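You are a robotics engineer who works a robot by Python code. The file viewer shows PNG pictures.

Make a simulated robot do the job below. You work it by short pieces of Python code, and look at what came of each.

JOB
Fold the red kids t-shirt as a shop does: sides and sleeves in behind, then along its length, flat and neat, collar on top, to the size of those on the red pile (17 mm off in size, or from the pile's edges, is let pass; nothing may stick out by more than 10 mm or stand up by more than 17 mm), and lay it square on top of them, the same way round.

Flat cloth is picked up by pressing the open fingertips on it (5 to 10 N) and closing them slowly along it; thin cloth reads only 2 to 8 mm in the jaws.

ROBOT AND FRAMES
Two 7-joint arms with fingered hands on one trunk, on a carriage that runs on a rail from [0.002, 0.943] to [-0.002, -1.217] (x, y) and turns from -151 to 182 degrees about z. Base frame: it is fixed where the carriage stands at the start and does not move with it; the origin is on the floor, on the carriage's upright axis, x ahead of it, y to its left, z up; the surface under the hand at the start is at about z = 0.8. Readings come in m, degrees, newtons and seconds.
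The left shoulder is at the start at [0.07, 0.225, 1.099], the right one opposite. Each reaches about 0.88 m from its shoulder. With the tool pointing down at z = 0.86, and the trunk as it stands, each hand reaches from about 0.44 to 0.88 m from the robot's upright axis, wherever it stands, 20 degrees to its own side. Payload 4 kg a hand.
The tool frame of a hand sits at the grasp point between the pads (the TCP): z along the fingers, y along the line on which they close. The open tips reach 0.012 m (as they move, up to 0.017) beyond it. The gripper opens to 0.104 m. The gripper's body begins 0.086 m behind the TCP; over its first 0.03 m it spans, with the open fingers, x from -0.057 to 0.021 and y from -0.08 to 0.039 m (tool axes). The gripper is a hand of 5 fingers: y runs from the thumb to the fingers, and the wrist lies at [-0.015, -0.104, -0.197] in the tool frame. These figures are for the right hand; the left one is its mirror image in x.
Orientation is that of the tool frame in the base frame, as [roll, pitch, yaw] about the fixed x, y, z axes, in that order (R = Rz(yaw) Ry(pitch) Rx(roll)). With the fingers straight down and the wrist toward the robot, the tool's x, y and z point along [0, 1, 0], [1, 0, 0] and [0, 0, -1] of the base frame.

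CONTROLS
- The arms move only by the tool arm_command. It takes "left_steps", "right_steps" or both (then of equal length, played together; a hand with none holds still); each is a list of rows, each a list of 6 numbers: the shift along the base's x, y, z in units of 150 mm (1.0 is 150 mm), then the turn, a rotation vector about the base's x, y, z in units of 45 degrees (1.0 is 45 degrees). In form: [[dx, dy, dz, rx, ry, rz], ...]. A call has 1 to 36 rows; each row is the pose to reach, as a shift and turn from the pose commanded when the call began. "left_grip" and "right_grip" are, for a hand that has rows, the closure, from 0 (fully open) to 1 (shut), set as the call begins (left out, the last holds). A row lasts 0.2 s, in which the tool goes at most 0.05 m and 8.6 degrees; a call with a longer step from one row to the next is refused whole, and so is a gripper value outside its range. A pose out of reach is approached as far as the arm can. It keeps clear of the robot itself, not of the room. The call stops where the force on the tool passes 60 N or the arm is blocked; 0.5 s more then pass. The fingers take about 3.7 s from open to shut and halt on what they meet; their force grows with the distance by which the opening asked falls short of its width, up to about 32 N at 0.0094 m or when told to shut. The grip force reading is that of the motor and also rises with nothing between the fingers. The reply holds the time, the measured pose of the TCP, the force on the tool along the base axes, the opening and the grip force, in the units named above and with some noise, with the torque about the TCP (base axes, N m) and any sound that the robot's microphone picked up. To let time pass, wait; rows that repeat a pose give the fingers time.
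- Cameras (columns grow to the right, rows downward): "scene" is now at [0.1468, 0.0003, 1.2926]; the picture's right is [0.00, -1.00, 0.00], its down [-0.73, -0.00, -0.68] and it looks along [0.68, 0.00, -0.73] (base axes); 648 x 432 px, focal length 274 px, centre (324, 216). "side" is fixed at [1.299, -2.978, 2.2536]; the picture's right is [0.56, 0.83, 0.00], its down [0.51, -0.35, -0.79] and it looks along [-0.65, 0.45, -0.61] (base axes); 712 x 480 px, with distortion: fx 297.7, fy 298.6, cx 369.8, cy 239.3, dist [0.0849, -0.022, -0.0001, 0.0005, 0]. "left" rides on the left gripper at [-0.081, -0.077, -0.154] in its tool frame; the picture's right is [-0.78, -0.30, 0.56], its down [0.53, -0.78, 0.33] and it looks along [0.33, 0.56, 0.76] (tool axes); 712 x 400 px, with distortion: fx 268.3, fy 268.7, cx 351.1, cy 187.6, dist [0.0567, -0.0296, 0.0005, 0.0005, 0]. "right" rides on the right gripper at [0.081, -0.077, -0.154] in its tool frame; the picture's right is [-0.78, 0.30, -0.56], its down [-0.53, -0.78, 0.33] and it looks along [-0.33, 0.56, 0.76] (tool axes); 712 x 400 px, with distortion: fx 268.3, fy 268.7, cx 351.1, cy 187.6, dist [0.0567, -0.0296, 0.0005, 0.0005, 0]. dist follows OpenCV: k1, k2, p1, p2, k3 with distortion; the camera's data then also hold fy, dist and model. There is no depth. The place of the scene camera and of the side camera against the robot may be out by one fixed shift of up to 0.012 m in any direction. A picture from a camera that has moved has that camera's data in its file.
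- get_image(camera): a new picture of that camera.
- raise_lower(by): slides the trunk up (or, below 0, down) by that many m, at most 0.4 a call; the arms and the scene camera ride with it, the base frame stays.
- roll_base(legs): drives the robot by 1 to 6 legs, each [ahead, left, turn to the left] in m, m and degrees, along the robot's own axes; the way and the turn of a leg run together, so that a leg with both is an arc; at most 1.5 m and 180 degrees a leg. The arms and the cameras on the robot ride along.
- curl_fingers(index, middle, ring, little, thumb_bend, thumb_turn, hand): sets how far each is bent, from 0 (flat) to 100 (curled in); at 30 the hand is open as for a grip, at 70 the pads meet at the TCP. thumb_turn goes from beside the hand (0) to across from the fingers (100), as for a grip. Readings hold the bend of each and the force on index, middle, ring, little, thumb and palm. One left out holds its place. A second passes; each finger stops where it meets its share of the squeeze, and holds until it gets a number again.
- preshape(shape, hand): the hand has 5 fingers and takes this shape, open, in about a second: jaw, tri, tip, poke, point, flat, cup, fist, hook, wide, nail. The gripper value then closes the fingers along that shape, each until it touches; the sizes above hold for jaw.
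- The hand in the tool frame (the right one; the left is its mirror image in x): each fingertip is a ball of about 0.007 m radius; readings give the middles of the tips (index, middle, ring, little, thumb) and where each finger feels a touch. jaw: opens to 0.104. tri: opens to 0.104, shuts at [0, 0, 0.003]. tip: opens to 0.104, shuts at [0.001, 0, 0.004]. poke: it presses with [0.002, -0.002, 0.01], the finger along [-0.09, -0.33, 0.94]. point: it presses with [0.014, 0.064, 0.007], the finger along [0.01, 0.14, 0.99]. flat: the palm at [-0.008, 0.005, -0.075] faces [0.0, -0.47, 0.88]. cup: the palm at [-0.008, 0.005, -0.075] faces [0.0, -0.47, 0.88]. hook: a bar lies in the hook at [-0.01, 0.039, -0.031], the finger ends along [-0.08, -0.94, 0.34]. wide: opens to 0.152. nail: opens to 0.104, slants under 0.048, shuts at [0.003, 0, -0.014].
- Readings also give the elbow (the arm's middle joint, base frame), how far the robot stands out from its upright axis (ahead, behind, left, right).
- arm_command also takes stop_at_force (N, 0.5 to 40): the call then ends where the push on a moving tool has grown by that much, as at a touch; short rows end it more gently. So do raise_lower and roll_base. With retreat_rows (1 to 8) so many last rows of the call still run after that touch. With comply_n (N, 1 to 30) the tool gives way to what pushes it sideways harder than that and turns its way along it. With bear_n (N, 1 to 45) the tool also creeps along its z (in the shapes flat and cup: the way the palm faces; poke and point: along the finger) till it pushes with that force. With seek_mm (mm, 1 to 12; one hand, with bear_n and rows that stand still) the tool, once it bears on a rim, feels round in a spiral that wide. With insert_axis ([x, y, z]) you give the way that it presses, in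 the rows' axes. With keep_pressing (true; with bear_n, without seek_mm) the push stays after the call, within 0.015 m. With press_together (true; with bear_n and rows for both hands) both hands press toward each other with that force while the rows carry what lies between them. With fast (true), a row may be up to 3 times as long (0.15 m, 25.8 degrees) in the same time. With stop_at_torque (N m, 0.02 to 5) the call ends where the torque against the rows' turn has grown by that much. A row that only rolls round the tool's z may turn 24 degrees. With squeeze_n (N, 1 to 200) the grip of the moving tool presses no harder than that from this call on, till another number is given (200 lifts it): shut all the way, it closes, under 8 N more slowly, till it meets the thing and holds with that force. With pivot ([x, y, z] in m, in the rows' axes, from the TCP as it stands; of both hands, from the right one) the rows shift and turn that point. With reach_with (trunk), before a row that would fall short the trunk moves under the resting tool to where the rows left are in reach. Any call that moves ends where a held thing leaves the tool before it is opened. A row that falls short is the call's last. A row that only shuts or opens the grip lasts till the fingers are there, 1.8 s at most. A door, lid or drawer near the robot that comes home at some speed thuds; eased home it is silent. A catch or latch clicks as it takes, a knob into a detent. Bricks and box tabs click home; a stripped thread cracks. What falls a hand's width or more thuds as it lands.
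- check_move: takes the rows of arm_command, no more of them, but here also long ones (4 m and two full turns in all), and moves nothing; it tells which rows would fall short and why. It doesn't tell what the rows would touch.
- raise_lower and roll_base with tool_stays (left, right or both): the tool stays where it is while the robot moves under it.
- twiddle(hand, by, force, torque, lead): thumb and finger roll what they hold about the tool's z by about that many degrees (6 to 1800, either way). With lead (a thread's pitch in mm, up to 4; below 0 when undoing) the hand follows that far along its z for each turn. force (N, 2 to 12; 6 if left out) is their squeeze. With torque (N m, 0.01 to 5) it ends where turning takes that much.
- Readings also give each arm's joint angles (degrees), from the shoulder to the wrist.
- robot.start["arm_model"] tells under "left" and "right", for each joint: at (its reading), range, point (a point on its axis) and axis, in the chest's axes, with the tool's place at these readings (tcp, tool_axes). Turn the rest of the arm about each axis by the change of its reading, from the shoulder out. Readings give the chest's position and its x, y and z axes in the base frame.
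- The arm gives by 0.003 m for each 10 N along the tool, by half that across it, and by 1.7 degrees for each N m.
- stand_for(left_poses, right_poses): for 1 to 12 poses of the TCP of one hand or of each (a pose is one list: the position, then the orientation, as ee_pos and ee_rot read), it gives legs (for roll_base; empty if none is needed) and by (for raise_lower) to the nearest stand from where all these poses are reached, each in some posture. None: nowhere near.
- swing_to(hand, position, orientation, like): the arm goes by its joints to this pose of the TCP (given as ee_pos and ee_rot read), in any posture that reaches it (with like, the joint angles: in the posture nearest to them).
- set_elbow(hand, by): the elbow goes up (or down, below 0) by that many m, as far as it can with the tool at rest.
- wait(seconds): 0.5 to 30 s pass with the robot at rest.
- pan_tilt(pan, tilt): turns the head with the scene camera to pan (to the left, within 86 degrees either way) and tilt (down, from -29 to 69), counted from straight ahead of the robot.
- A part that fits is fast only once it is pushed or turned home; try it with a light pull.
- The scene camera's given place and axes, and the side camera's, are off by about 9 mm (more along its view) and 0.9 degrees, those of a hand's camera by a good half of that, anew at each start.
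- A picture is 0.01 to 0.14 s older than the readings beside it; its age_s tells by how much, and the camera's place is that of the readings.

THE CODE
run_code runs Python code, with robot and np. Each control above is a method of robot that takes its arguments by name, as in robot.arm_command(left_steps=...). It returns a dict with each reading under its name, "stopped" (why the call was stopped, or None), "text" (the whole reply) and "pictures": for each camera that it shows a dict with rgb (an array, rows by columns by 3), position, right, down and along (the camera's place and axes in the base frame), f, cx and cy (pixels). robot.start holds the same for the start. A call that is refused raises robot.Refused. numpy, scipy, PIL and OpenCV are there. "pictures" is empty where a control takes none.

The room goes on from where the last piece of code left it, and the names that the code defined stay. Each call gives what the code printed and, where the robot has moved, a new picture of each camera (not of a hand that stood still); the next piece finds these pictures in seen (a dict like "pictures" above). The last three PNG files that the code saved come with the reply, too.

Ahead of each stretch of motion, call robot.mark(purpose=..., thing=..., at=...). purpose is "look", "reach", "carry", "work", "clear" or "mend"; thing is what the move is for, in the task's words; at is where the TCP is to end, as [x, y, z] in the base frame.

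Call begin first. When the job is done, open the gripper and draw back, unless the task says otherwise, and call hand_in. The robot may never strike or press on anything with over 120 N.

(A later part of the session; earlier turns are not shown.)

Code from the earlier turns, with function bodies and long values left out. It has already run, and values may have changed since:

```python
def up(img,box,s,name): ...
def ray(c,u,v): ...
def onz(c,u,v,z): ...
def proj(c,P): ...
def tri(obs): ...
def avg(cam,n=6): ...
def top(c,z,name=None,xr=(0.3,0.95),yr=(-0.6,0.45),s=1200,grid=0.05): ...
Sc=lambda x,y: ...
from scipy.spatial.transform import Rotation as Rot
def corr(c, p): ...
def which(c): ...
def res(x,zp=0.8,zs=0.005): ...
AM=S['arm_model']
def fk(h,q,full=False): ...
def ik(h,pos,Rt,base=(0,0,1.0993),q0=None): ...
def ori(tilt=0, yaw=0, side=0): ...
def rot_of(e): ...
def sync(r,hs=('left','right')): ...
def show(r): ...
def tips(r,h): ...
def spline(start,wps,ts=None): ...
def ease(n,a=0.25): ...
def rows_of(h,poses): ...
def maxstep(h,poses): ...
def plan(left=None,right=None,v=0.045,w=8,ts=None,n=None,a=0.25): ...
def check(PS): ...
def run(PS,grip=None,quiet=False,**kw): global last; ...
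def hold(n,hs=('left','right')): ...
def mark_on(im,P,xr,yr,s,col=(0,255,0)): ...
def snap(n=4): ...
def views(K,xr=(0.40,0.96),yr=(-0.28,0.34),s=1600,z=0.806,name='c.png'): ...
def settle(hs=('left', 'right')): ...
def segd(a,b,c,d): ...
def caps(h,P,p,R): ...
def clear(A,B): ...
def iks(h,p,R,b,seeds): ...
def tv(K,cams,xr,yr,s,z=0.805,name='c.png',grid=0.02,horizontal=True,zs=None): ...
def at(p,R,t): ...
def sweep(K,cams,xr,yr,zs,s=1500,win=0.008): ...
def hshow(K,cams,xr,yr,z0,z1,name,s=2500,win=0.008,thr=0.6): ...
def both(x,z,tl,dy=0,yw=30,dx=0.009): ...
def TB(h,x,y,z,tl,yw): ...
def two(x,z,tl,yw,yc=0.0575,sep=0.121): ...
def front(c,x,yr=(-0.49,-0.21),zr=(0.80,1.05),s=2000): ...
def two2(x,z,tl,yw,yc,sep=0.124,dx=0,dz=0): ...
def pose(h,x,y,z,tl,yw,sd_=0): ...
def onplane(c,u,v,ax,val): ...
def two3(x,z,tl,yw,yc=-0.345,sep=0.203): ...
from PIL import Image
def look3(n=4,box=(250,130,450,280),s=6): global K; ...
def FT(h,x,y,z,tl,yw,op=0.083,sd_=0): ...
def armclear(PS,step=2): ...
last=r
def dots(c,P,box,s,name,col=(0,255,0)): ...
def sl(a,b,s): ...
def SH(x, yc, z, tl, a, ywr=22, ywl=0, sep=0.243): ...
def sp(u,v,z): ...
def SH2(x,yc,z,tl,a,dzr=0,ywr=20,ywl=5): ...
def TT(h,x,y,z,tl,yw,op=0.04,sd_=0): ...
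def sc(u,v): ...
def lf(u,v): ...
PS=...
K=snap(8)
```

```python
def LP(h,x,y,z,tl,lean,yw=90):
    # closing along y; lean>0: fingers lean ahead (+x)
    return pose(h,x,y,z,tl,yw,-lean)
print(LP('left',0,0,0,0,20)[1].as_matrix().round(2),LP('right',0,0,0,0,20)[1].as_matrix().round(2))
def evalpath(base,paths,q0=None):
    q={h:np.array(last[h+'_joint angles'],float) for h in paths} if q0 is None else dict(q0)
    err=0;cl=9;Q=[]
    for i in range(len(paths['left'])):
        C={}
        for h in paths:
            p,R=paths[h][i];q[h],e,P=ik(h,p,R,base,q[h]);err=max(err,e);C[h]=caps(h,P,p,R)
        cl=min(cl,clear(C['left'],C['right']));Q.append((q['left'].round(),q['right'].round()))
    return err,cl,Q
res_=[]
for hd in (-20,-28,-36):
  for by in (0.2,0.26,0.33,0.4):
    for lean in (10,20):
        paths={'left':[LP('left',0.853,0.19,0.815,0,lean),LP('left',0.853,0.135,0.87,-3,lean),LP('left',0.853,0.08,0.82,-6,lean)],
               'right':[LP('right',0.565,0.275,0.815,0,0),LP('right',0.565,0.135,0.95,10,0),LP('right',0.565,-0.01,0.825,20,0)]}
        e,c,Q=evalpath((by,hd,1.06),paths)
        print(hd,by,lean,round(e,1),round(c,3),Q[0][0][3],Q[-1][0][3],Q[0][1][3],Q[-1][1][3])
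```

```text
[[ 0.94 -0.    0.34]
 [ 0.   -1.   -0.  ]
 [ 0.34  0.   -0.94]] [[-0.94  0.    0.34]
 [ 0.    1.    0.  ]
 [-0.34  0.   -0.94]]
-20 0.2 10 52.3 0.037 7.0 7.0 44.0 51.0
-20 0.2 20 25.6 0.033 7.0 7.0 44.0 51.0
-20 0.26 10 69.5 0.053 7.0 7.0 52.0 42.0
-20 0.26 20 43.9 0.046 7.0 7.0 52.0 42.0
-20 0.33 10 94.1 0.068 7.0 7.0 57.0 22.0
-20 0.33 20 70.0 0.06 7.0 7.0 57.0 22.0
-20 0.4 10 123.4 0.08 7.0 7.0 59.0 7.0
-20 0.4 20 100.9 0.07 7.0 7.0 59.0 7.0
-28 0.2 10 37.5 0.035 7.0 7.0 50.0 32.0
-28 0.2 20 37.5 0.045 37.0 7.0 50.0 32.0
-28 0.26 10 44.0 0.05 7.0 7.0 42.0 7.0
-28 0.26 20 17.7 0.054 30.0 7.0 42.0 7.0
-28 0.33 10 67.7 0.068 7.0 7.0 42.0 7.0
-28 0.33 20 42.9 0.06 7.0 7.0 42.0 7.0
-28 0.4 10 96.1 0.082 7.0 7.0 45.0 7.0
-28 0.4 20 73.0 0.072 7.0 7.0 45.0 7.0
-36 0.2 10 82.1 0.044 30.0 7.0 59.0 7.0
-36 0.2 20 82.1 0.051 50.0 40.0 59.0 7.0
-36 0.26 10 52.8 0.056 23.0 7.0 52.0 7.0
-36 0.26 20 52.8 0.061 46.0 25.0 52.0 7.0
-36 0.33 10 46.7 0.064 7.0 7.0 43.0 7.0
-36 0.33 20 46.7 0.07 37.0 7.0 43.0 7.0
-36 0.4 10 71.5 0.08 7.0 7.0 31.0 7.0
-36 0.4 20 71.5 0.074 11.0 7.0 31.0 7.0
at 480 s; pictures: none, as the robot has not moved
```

```python
def slack(base,paths):
    # shoulder-wrist distance along the paths
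    by,hd,cz=base;Rb=Rot.from_euler('z',hd,degrees=True);out={}
    for h in paths:
        m=1 if h=='right' else -1
        sh=Rb.apply([0.07,-m*0.225,0])+[0,by,cz]
        out[h]=max(np.linalg.norm(np.array(p)+R.apply([-0.015*m,-0.104,-0.197])-sh) for p,R in paths[h])
    return out
P=fk('left',np.array([0,0,0,10,0,0,0.]),True)[2];print(np.linalg.norm(P[5]-P[1]),P[1])
for opt in 'AB':
  for yw in (90,75):
    for lean,ls in ((15,10),(22,15),(30,20)):
        a,b=('left','right') if opt=='A' else ('right','left')
        sg=1 if opt=='A' else -1
        paths={a:[LP(a,0.853,0.19,0.815,0,lean,yw),LP(a,0.853,0.135,0.87,-3*sg,lean,yw),LP(a,0.853,0.08,0.82,-6*sg,lean,yw)],
               b:[LP(b,0.565,0.275,0.815,0,ls/2,yw),LP(b,0.565,0.135,0.95,6*sg,ls,yw),LP(b,0.565,-0.01,0.825,12*sg,ls,yw)]}
        best=sorted((round(max(slack((by,hd,1.02),paths).values()),3),hd,round(by,2)) for hd in range(-44,45,2) for by in np.arange(-0.3,0.5,0.02))[:1]
        _,hd,by=best[0]
        e,c,Q=evalpath((by,hd,1.02),paths)
        print(opt,yw,lean,ls,best,round(e,1),round(c,3))
```

```text
0.6610911279832427 [0.07  0.225 0.   ]
A 90 15 10 [(np.float64(0.66), -32, np.float64(0.18))] 59.7 0.029
A 90 22 15 [(np.float64(0.645), -32, np.float64(0.2))] 43.3 0.041
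A 90 30 20 [(np.float64(0.628), -34, np.float64(0.26))] 18.0 0.059
A 75 15 10 [(np.float64(0.641), -40, np.float64(0.26))] 47.7 0.062
A 75 22 15 [(np.float64(0.628), -36, np.float64(0.24))] 31.4 0.057
A 75 30 20 [(np.float64(0.613), -32, np.float64(0.22))] 16.1 0.047
B 90 15 10 [(np.float64(0.655), 36, np.float64(0.04))] 68.7 0.043
B 90 22 15 [(np.float64(0.637), 34, np.float64(0.06))] 59.6 0.048
B 90 30 20 [(np.float64(0.616), 32, np.float64(0.06))] 39.0 0.053
B 75 15 10 [(np.float64(0.641), 34, np.float64(0.04))] 53.8 0.052
B 75 22 15 [(np.float64(0.622), 32, np.float64(0.06))] 48.9 0.05
B 75 30 20 [(np.float64(0.606), 34, np.float64(0.04))] 41.4 0.056
at 480 s; pictures: none, as the robot has not moved
```

```python
print(AM['left']['range'],AM['right']['range'])
paths={'left':[LP('left',0.853,0.19,0.815,0,22),LP('left',0.853,0.135,0.87,-3,22),LP('left',0.853,0.08,0.82,-6,22)],
       'right':[LP('right',0.565,0.275,0.815,0,8),LP('right',0.565,0.135,0.95,6,15),LP('right',0.565,-0.01,0.825,12,15)]}
for base in [(0.2,-32,1.02),(0.26,-30,1.10)]:
  for h in paths:
    q=np.array(last[h+'_joint angles'],float)
    for p,R in paths[h]:
        q,e,P=ik(h,p,R,base,q);print(base,h,q.round(),round(e,1))
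```

```text
[[-66.0, 170.0], [-23.0, 147.0], [-147.0, 147.0], [2.0, 144.0], [-164.0, 164.0], [-115.0, 115.0], [-172.0, 172.0]] [[-66.0, 170.0], [-23.0, 147.0], [-147.0, 147.0], [2.0, 144.0], [-164.0, 164.0], [-115.0, 115.0], [-172.0, 172.0]]
(0.2, -32, 1.02) left [ 70.  45. -47.  49.  86. -67. -73.] 0.0
(0.2, -32, 1.02) left [ 80.  38. -51.  44.  80. -71. -66.] 0.0
(0.2, -32, 1.02) left [ 79.  29. -54.  36.  76. -66. -65.] 0.0
(0.2, -32, 1.02) right [ 88. -20. -90.  58. 111. -54. -54.] 42.3
(0.2, -32, 1.02) right [ 97.  -9. -78.  55. 119. -69. -65.] 0.0
(0.2, -32, 1.02) right [ 81.   5. -77.  53. 122. -72. -88.] 0.0
(0.26, -30, 1.1) left [ 69.  32. -48.  36.  83. -59. -78.] 0.0
(0.26, -30, 1.1) left [ 78.  25. -52.  30.  78. -62. -71.] 0.0
(0.26, -30, 1.1) left [ 81.  10. -55.   7.  79. -53. -79.] 9.5
(0.26, -30, 1.1) right [ 79. -20. -90.  46. 109. -59. -65.] 3.5
(0.26, -30, 1.1) right [ 87.   2. -79.  63. 115. -67. -70.] 0.0
(0.26, -30, 1.1) right [  74.    9.  -75.   46.  120.  -75. -100.] 0.0
at 480 s; pictures: none, as the robot has not moved
```

```python
q0={'left':np.array([69,32,-48,36,83,-59,-78.]),'right':np.array([79,-15,-90,46,109,-59,-65.])}
out=[]
for hd in (-24,-28,-32):
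  for by in (0.24,0.28,0.32):
    for cz in (1.06,1.10):
      for lean,yw in ((20,80),(25,85)):
        paths={'left':[LP('left',0.848,0.19,0.815,0,lean,yw),LP('left',0.848,0.08,0.82,-3,lean+3,yw)],
               'right':[LP('right',0.565,0.278,0.815,0,6,70),LP('right',0.565,-0.015,0.825,12,12,88)]}
        e,c,Q=evalpath((by,hd,cz),paths,q0)
        out.append((round(e,1),round(c,3),hd,by,cz,lean,yw,Q[-1][0][3],Q[0][1][1],Q[-1][1][3]))
for o in sorted(out)[:14]: print([float(v) for v in o])
```

```text
[0.0, 0.048, -24.0, 0.24, 1.06, 25.0, 85.0, 23.0, -11.0, 59.0]
[0.0, 0.051, -28.0, 0.24, 1.06, 20.0, 80.0, 28.0, -17.0, 53.0]
[0.0, 0.051, -28.0, 0.24, 1.06, 25.0, 85.0, 36.0, -17.0, 53.0]
[0.0, 0.055, -28.0, 0.28, 1.06, 25.0, 85.0, 22.0, -11.0, 47.0]
[0.0, 0.055, -24.0, 0.24, 1.1, 25.0, 85.0, 15.0, -11.0, 57.0]
[0.0, 0.057, -28.0, 0.24, 1.1, 25.0, 85.0, 33.0, -17.0, 50.0]
[0.0, 0.058, -32.0, 0.28, 1.06, 25.0, 85.0, 36.0, -17.0, 38.0]
[0.0, 0.06, -32.0, 0.28, 1.06, 20.0, 80.0, 28.0, -17.0, 38.0]
[0.0, 0.06, -28.0, 0.24, 1.1, 20.0, 80.0, 24.0, -17.0, 50.0]
[0.0, 0.062, -32.0, 0.32, 1.06, 25.0, 85.0, 18.0, -12.0, 26.0]
[0.0, 0.062, -28.0, 0.28, 1.1, 25.0, 85.0, 13.0, -11.0, 44.0]
[0.0, 0.064, -32.0, 0.28, 1.1, 25.0, 85.0, 32.0, -18.0, 34.0]
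[0.0, 0.066, -32.0, 0.28, 1.1, 20.0, 80.0, 23.0, -18.0, 34.0]
[1.3, 0.068, -32.0, 0.32, 1.1, 25.0, 85.0, 7.0, -12.0, 20.0]
at 480 s; pictures: none, as the robot has not moved
```

```python
PS=plan(left=[LP('left',0.785,0.20,0.895,0,14,50)],right=[LP('right',0.585,0.10,0.915,0,0,55)],v=0.04,w=8)
check(PS);print(armclear(PS))
qq={h:np.array(last[h+'_joint angles'],float) for h in PS}
for s in np.linspace(0,1,6):
    b=(0.037+s*0.223,-30*s,1.098);C={};o=[]
    for h in PS:
        p,R=PS[h][-1];qq[h],e,P=ik(h,p,R,b,qq[h]);C[h]=caps(h,P,p,R);o+=[qq[h].round(),round(e,1)]
    print(o,round(clear(C['left'],C['right']),3))
```

```text
9 rows: every row is in reach
left fingertips at the last pose, as now bent (base frame): [[0.799, 0.177, 0.886], [0.812, 0.188, 0.89], [0.823, 0.197, 0.898], [0.833, 0.203, 0.913], [0.768, 0.223, 0.889]]
right fingertips at the last pose, as now bent (base frame): [[0.597, 0.125, 0.908], [0.611, 0.115, 0.908], [0.625, 0.105, 0.911], [0.638, 0.098, 0.924], [0.57, 0.076, 0.909]]
[np.float64(0.065), np.float64(0.065), np.float64(0.085), np.float64(0.049), np.float64(0.039), np.float64(0.039)]
[array([ 79.,  20., -62.,  46.,  73., -61., -34.]), np.float64(0.0), array([ 88.,  19., -84.,  87.,  79., -59.,  15.]), np.float64(0.0)] 0.039
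[array([ 77.,  27., -62.,  56.,  69., -62., -24.]), np.float64(0.0), array([ 87.,  17., -83.,  85.,  82., -59.,   7.]), np.float64(0.0)] 0.039
[array([ 75.,  33., -62.,  64.,  66., -63., -16.]), np.float64(0.0), array([ 86.,  14., -82.,  81.,  86., -59.,  -1.]), np.float64(0.0)] 0.039
[array([ 74.,  38., -62.,  69.,  63., -63.,  -9.]), np.float64(0.0), array([ 86.,  11., -81.,  76.,  90., -60., -10.]), np.float64(0.0)] 0.039
[array([ 73.,  42., -62.,  73.,  61., -64.,  -3.]), np.float64(0.0), array([ 85.,   6., -79.,  69.,  93., -62., -19.]), np.float64(0.0)] 0.039
[array([ 72.,  47., -61.,  76.,  59., -65.,   2.]), np.float64(0.0), array([ 85.,   1., -78.,  61.,  97., -65., -29.]), np.float64(0.0)] 0.039
at 480 s; pictures: scene, side
```

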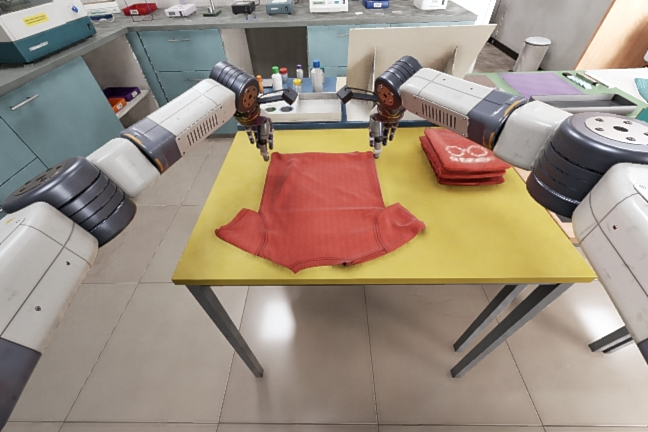

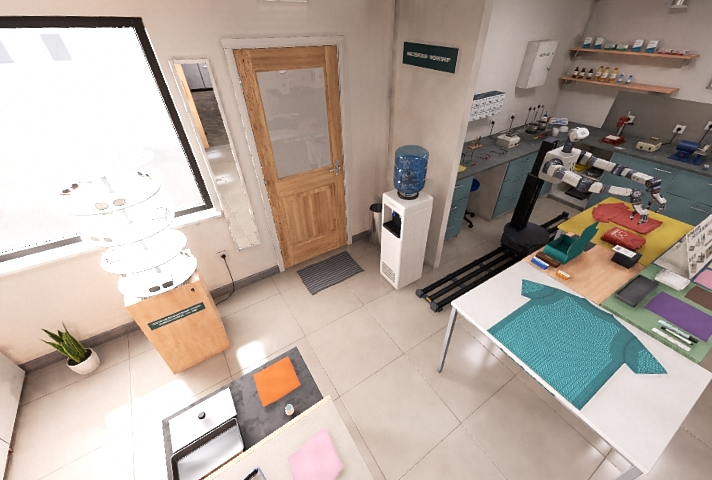

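```python
robot.mark(purpose='reach',thing='left hem corner and left sleeve of the red t-shirt',at=[0.848,0.19,0.815])
r=run(PS)
a=np.radians(last['robot x, y, heading'][2]);dy=0.26-last['robot x, y, heading'][1]
r=robot.roll_base(legs=[[dy*np.sin(a),dy*np.cos(a),-30.2]],tool_stays='both');last=r;sync(r);show(r);print(r['text'][:300])
K=snap(5)
tv(K,['right','left'],(0.42,0.92),(-0.05,0.34),2000,z=0.808,name='c.png')
Image.fromarray(K['left']['rgb'].astype(np.uint8)).resize((1424,800),Image.LANCZOS).save('l.png')
Image.fromarray(K['right']['rgb'].astype(np.uint8)).resize((1424,800),Image.LANCZOS).save('r.png')
```

```text
t 482.6 stopped None base [0.0005, 0.0371, 0.2] chest z 1.0939
left [0.7857, 0.2009, 0.8912] [-179.8, -14.1, 39.7] F [0.0, -0.4, 0.1] w 0.0402 gf 0.2 ff [0.1, 0.0, 0.1, 0.0, 0.0, 0.1] q [80, 20, -64, 45, 75, -60, -35]
right [0.586, 0.0993, 0.9114] [-179.9, 0.0, 144.8] F [1.1, -0.7, 0.4] w 0.0408 gf 0.0 ff [0.0, 0.0, 0.0, 0.1, 0.1, 0.1] q [89, 19, -86, 87, 80, -57, 15]
  > left joints allow a turn about the tool's z of: [20.0, -120.0]
  > right joints allow a turn about the tool's z of: [140.0, -90.0]
t 487.9 stopped None base [0.0002, 0.2482, -30.0] chest z 1.097
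left [0.7858, 0.2029, 0.8918] [-179.8, -14.0, 39.7] F [0.0, -0.4, 0.3] w 0.0402 gf 0.2 ff [0.0, 0.0, 0.0, 0.0, 0.0, 0.0] q [74, 49, -66, 77, 62, -63, 2]
right [0.586, 0.1004, 0.9122] [-180.0, -0.1, 145.1] F [0.4, -1.2, 0.4] w 0.0408 gf 0.0 ff [0.0, 0.0, 0.0, 0.0, 0.0, 0.0] q [85, 0, -79, 60, 97, -64, -29]
t: 487.9
left_ee_pos: [0.7858, 0.2029, 0.8918]
left_ee_rot: [-179.8, -14.0, 39.7]
left_wrist_force: [0.0, -0.4, 0.3]
left_torque: [0.06, -0.01, 0.01]
left_width: 0.0402
left_grasp_force: 0.2
left_shape: jaw
left_bend: [55.0, 55.0, 55.0, 55.0, 54.0, 100.0]
left_finger forces: [0.0, 0.0, 0.0, 0.0, 0.0
at 488 s; pictures: scene, right, left, side, c.png, l.png, r.png
```

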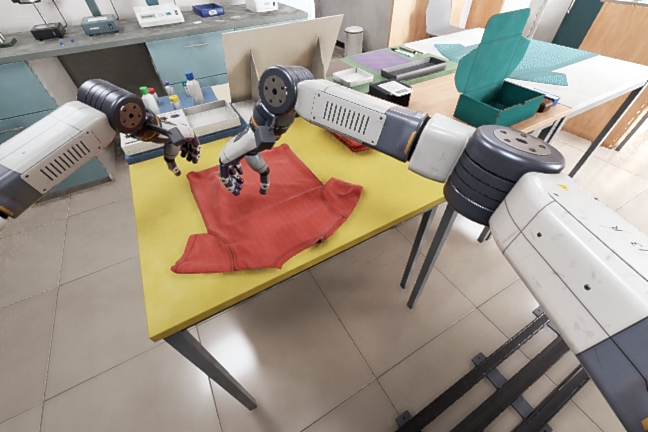

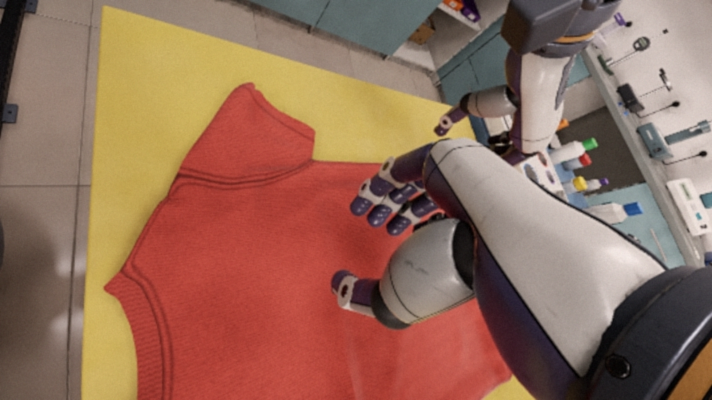

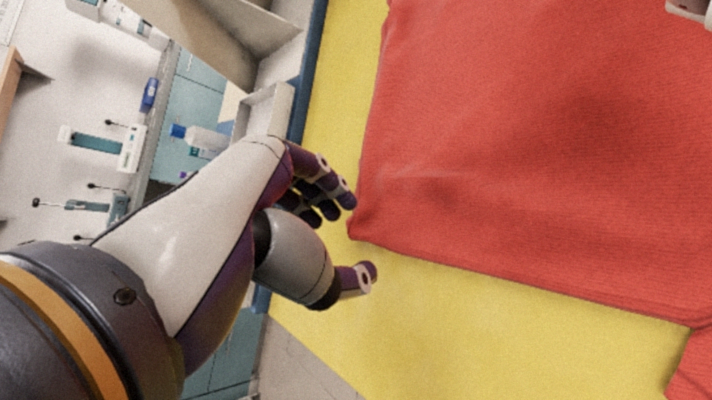

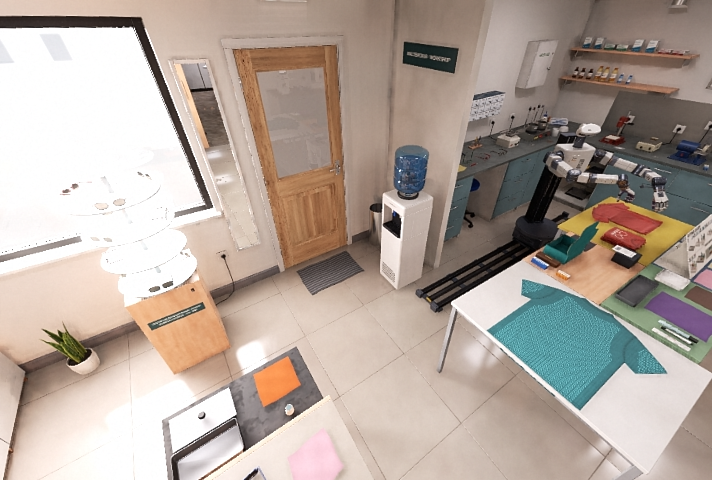

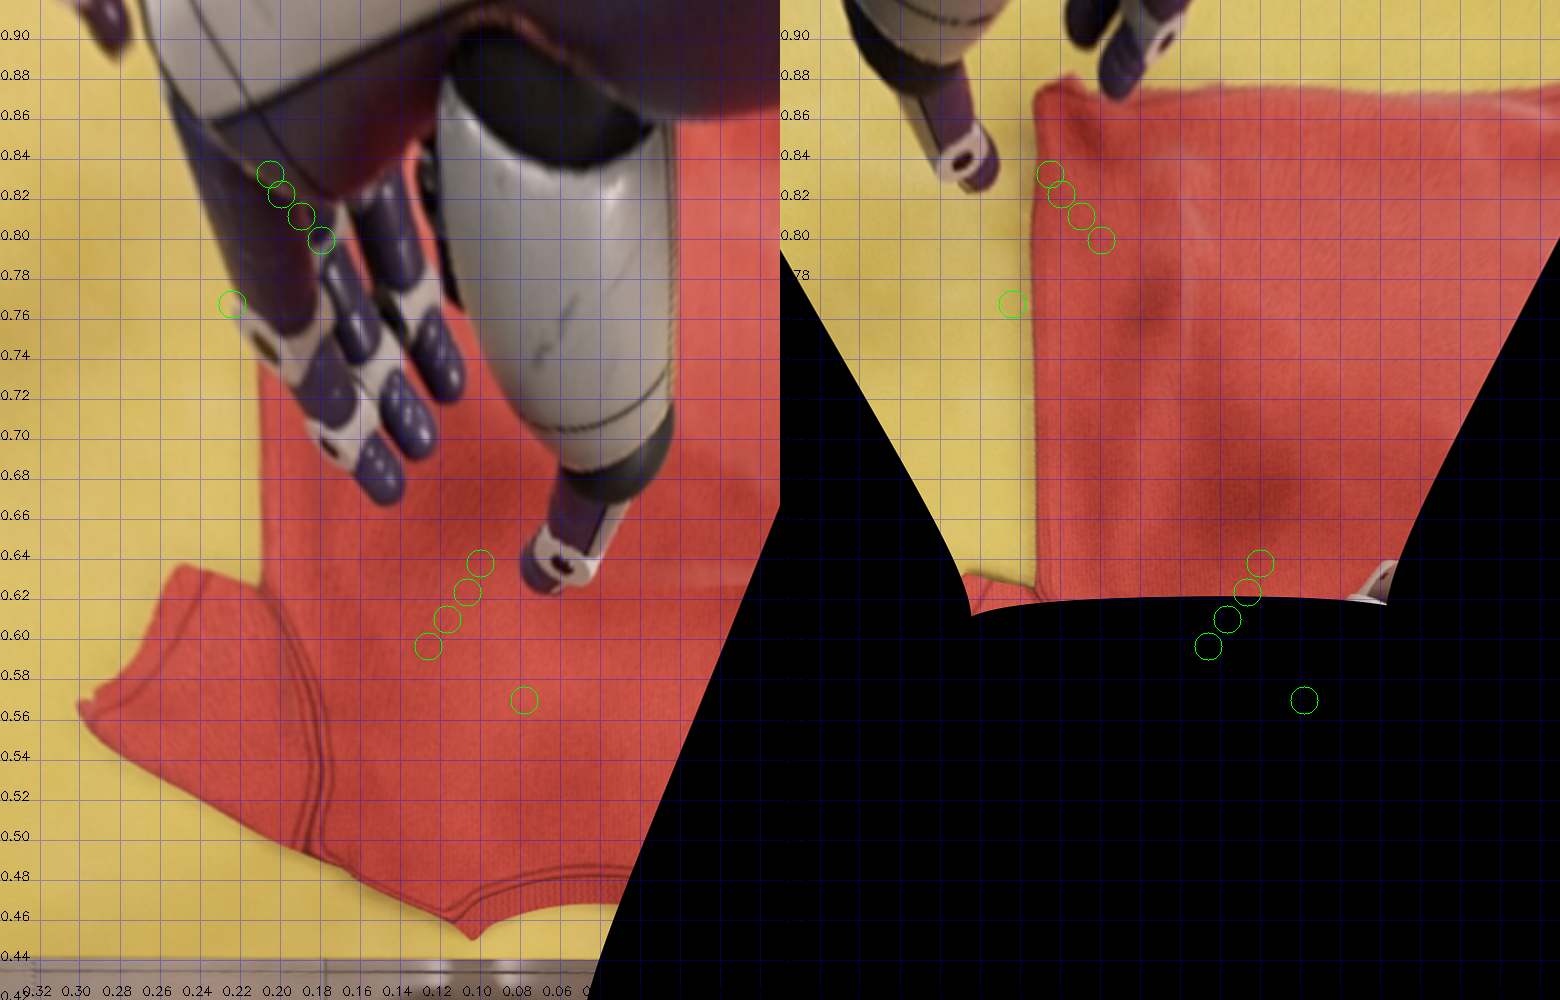

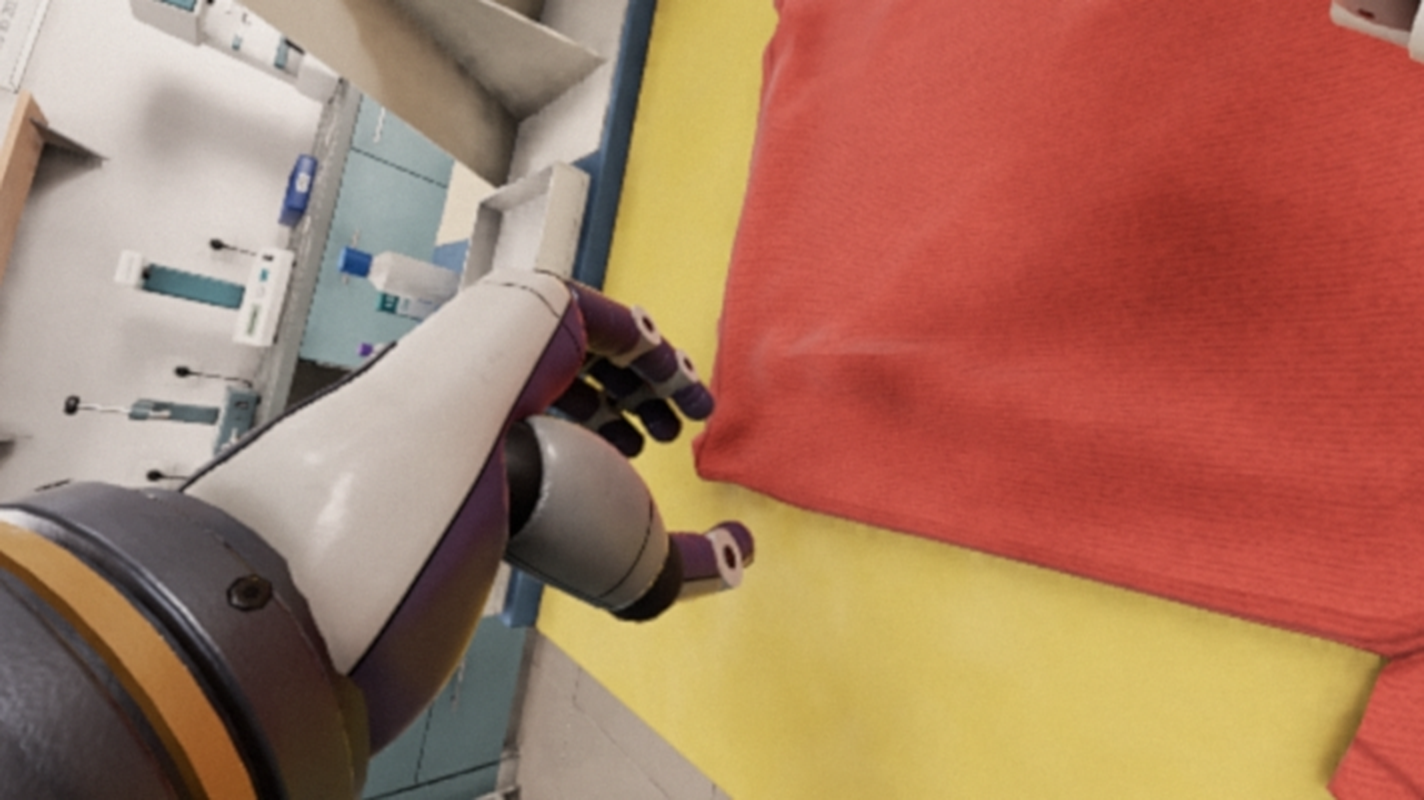

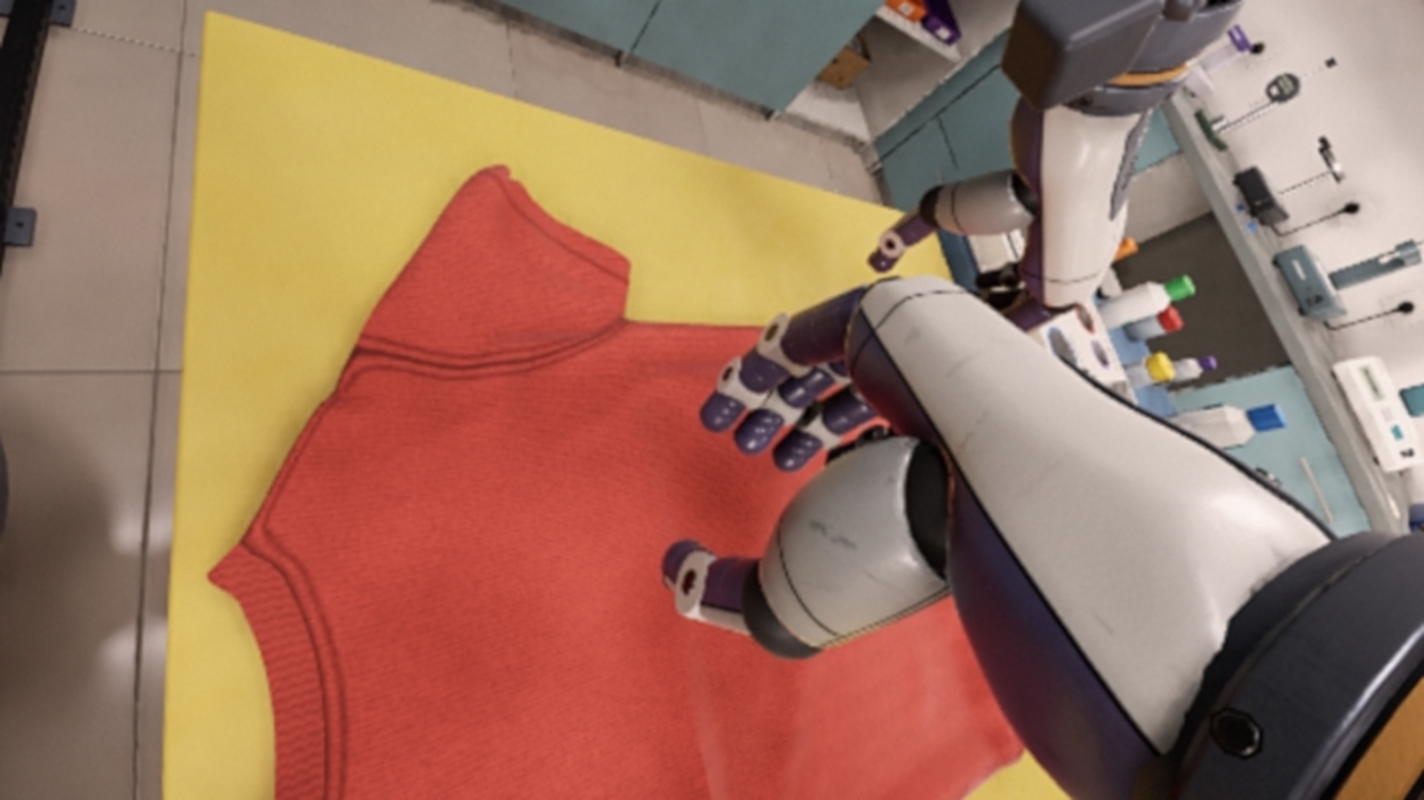

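```python
K=snap(8)
up(K['scene']['rgb'],(160,160,290,290),9,'a.png')
up(K['right']['rgb'],(160,70,340,210),8,'b.png')
Z,Q=hshow(K,['right','scene'],(0.44,0.66),(0.08,0.32),0.8,0.835,'c.png',s=3000,win=0.008,thr=0.5)
```

```text
at 488 s; pictures: a.png, b.png, c.png
```

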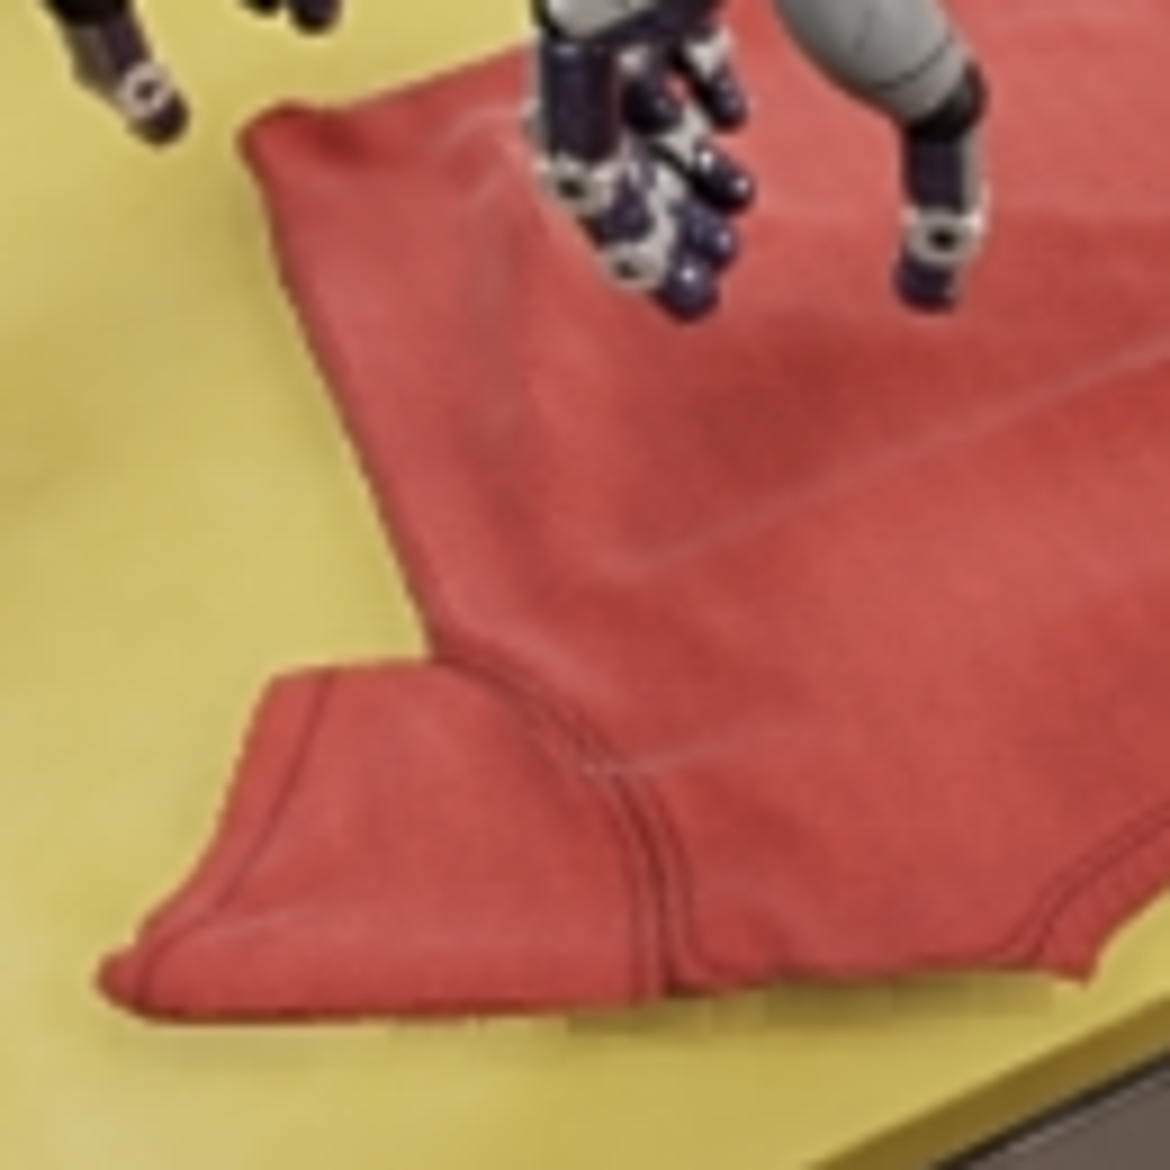

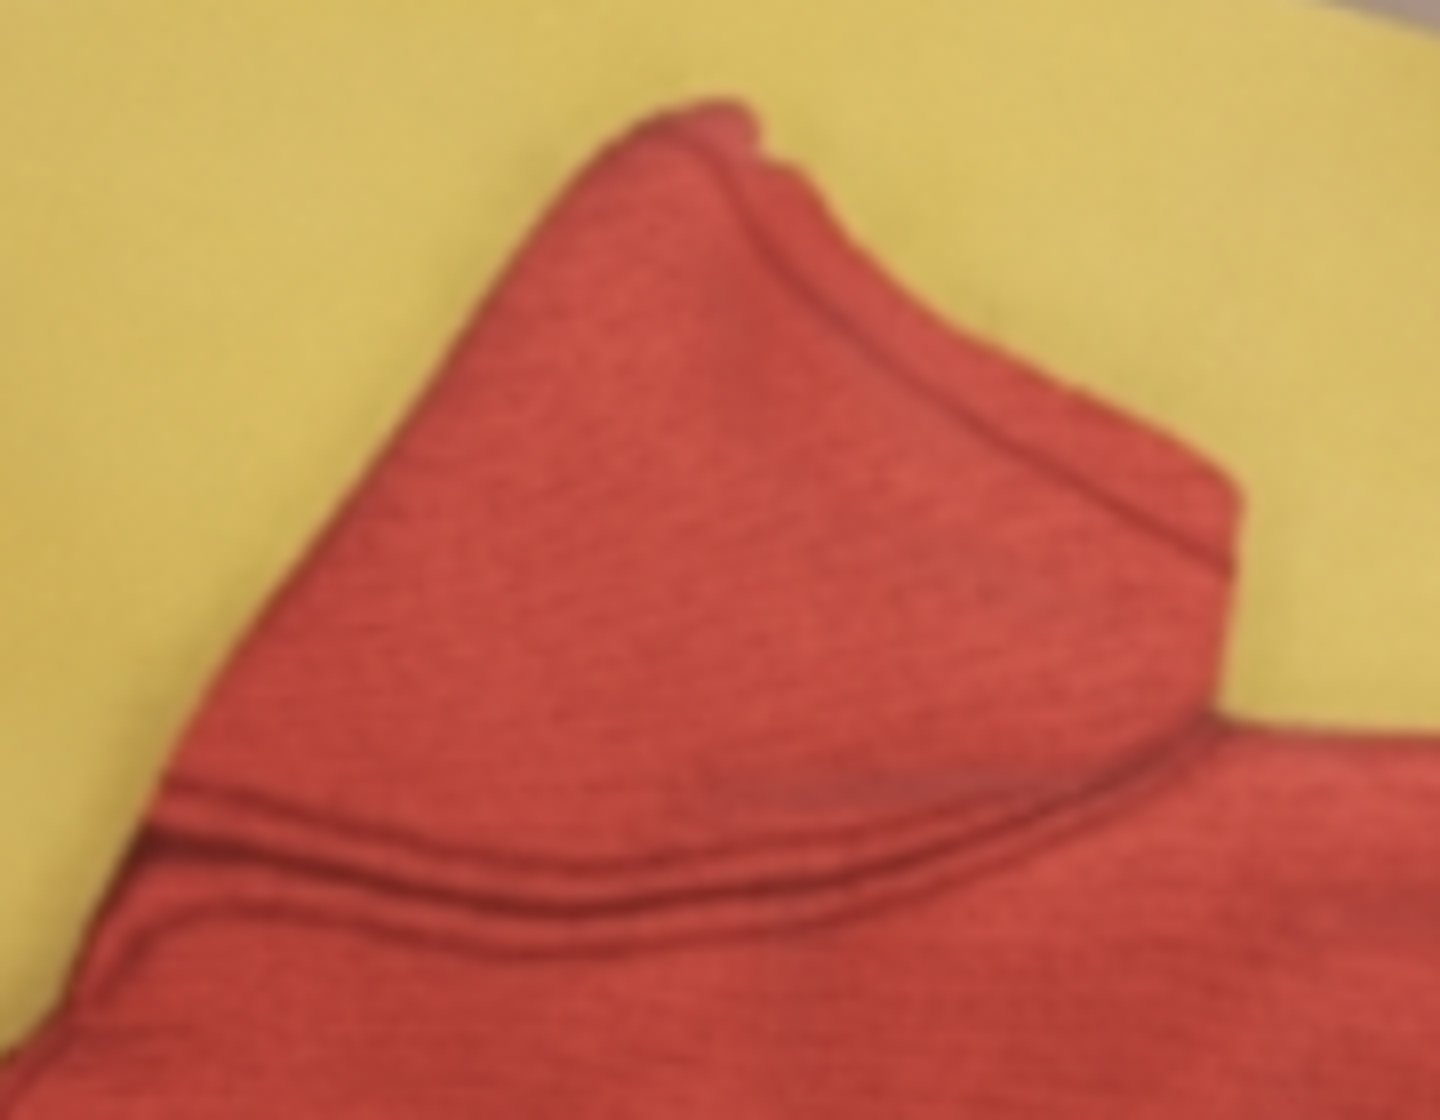

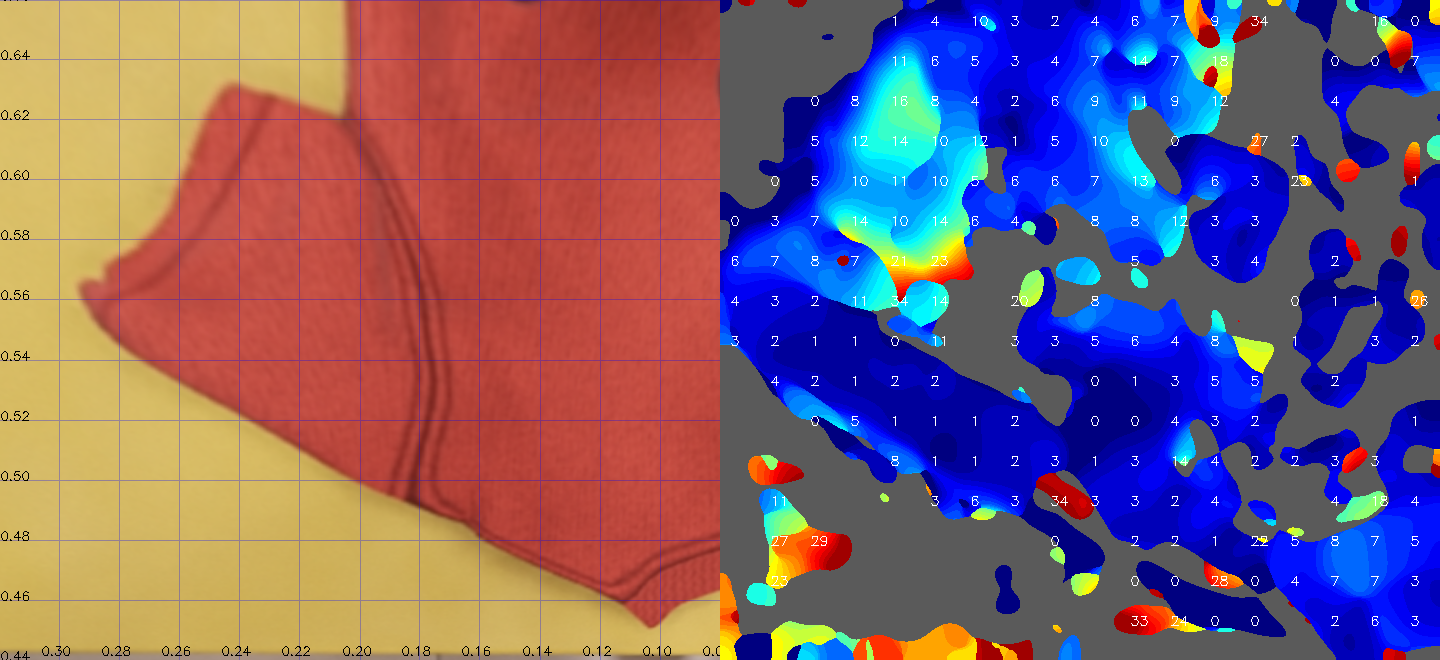

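```python
PS=plan(left=[LP('left',0.838,0.194,0.858,2,21,76),LP('left',0.848,0.191,0.8185,3,22,82)],
        right=[LP('right',0.569,0.245,0.862,-1,5,63),LP('right',0.568,0.260,0.8175,-1.5,6,65)],v=0.035)
check(PS);print(armclear(PS))
def tipsat(h,P,op):
    m=1 if h=='right' else -1;t=op/2+0.008
    return P[1].apply([[0.006*m,t,0.004],[-0.011*m,t,0.004],[-0.028*m,t,0],[0,-t,0.003]])+np.array(P[0])
for h in PS: print(h,tipsat(h,PS[h][-1],0.048).round(4))
def arc(th,y0,y1,hgt,z0,z1):
    s=(1-np.cos(th))/2
    return y0+(y1-y0)*s, z0+(z1-z0)*s+hgt*np.sin(th)
def foldL(n=18,yh=0.085,ys=0.02):
    L=[];R_=[]
    for u in ease(n,0.2):
        th=np.pi*u
        y,z=arc(th,0.191,yh,0.040,0.816,0.834);L.append(LP('left',0.848,y,z,3-9*u,22+3*u,82+2*u))
        y,z=arc(th,0.260,ys,0.098,0.816,0.838);R_.append(LP('right',0.568,y,z,-1.5+15*u,6+7*u,65+25*u))
    return {'left':L,'right':R_}
F=foldL()
P2={h:PS[h]+F[h] for h in PS};check(P2);print(armclear(P2,3))
```

```text
9 rows: every row is in reach
left fingertips at the last pose, as now bent (base frame): [[0.848, 0.163, 0.813], [0.863, 0.165, 0.82], [0.877, 0.168, 0.829], [0.886, 0.167, 0.846], [0.846, 0.219, 0.814]]
right fingertips at the last pose, as now bent (base frame): [[0.575, 0.287, 0.812], [0.59, 0.28, 0.814], [0.605, 0.273, 0.819], [0.619, 0.27, 0.833], [0.557, 0.235, 0.815]]
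[np.float64(0.034), np.float64(0.018), np.float64(0.033), np.float64(0.056), np.float64(0.066), np.float64(0.066)]
left [[0.8478 0.1585 0.8141]
 [0.8634 0.1607 0.8205]
 [0.8775 0.1629 0.8305]
 [0.8453 0.2227 0.8142]]
right [[0.5765 0.2912 0.8121]
 [0.5918 0.2841 0.8138]
 [0.6068 0.2772 0.8196]
 [0.5547 0.2308 0.8154]]
27 rows: every row is in reach
left fingertips at the last pose, as now bent (base frame): [[0.849, 0.058, 0.825], [0.864, 0.06, 0.832], [0.877, 0.061, 0.842], [0.886, 0.058, 0.859], [0.846, 0.113, 0.834]]
right fingertips at the last pose, as now bent (base frame): [[0.562, 0.048, 0.839], [0.579, 0.048, 0.843], [0.595, 0.047, 0.849], [0.606, 0.046, 0.866], [0.571, -0.006, 0.829]]
[np.float64(0.034), np.float64(0.023), np.float64(0.056), np.float64(0.065), np.float64(0.062), np.float64(0.067), np.float64(0.078), np.float64(0.097), np.float64(0.112), np.float64(0.115)]
at 488 s; pictures: scene, side
```

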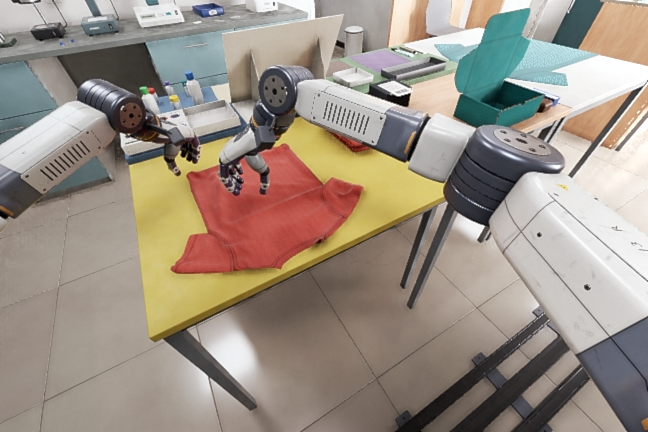

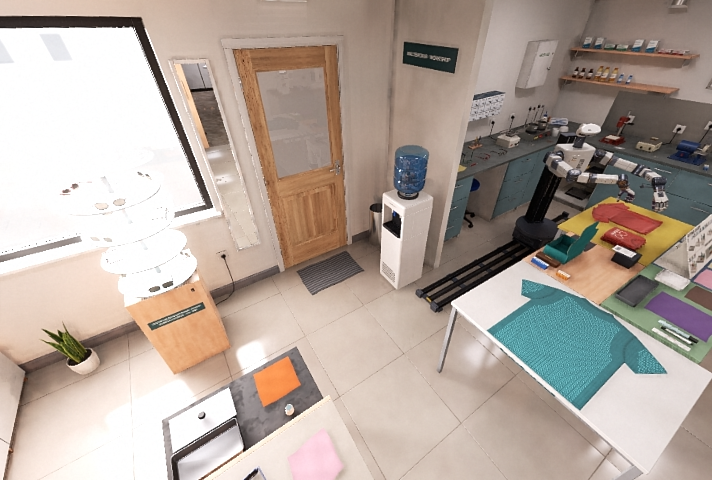

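```python
PS=plan(left=[LP('left',0.835,0.196,0.872,2,19,68),LP('left',0.846,0.192,0.846,3,22,80),LP('left',0.848,0.191,0.8185,3,22,82)],
        right=[LP('right',0.562,0.17,0.895,0,3,59),LP('right',0.567,0.25,0.856,-1,5,64),LP('right',0.568,0.260,0.8185,-1.5,6,65)],v=0.035,ts=[0,0.35,0.78,1])
c=armclear(PS,1);print(c);assert min(c)>0.022
r=run(PS,grip=0.54)
r=run(hold(4),bear_n=6.5)
look3(3,(140,140,330,290),6)
print(np.round(tips(last,'left'),4),np.round(tips(last,'right'),4))
```

```text
[np.float64(0.042), np.float64(0.051), np.float64(0.059), np.float64(0.056), np.float64(0.055), np.float64(0.059), np.float64(0.064), np.float64(0.065), np.float64(0.065)]
t 489.9 stopped None base [0.0003, 0.2483, -30.0] chest z 1.0969
left [0.8483, 0.1912, 0.818] [177.0, -22.0, 8.0] F [0.0, -0.3, 0.1] w 0.0477 gf 0.1 ff [0.1, 0.1, 0.0, 0.0, 0.0, 0.0] q [68, 40, -58, 48, 88, -51, -64]
right [0.5684, 0.2607, 0.818] [-178.4, 5.9, 155.1] F [0.6, -1.4, 0.3] w 0.0471 gf 0.1 ff [0.0, 0.0, 0.1, 0.0, 0.0, 0.0] q [80, -17, -90, 58, 89, -52, -26]
  > left joints allow a turn about the tool's z of: [20.0, -80.0]
  > right joints allow a turn about the tool's z of: [60.0, -10.0]
t 491.1 stopped None base [0.0003, 0.2483, -30.0] chest z 1.097
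left [0.8502, 0.1907, 0.8141] [177.1, -22.2, 8.1] F [-1.1, 0.0, 4.6] w 0.048 gf 0.1 ff [0.0, 0.0, 0.0, 0.0, 3.7, 0.1] q [68, 39, -58, 46, 88, -51, -66]
right [0.5686, 0.2605, 0.8133] [-178.9, 6.0, 154.9] F [0.5, -1.5, 7.3] w 0.0474 gf 0.0 ff [6.5, 0.1, 0.0, 0.0, 0.0, 0.1] q [79, -16, -90, 57, 89, -51, -26]
  > left joints allow a turn about the tool's z of: [20.0, -80.0]
  > right joints allow a turn about the tool's z of: [60.0, -10.0]
[[0.8503 0.1584 0.8097]
 [0.8652 0.1619 0.8157]
 [0.879  0.1633 0.8255]
 [0.8881 0.1646 0.8417]
 [0.8478 0.2216 0.8099]] [[0.5764 0.2903 0.808 ]
 [0.5921 0.2836 0.8098]
 [0.607  0.2765 0.8157]
 [0.6204 0.2728 0.8291]
 [0.5546 0.2314 0.8116]]
at 491 s; pictures: scene, right, left, side, a.png, l.png, r.png
```

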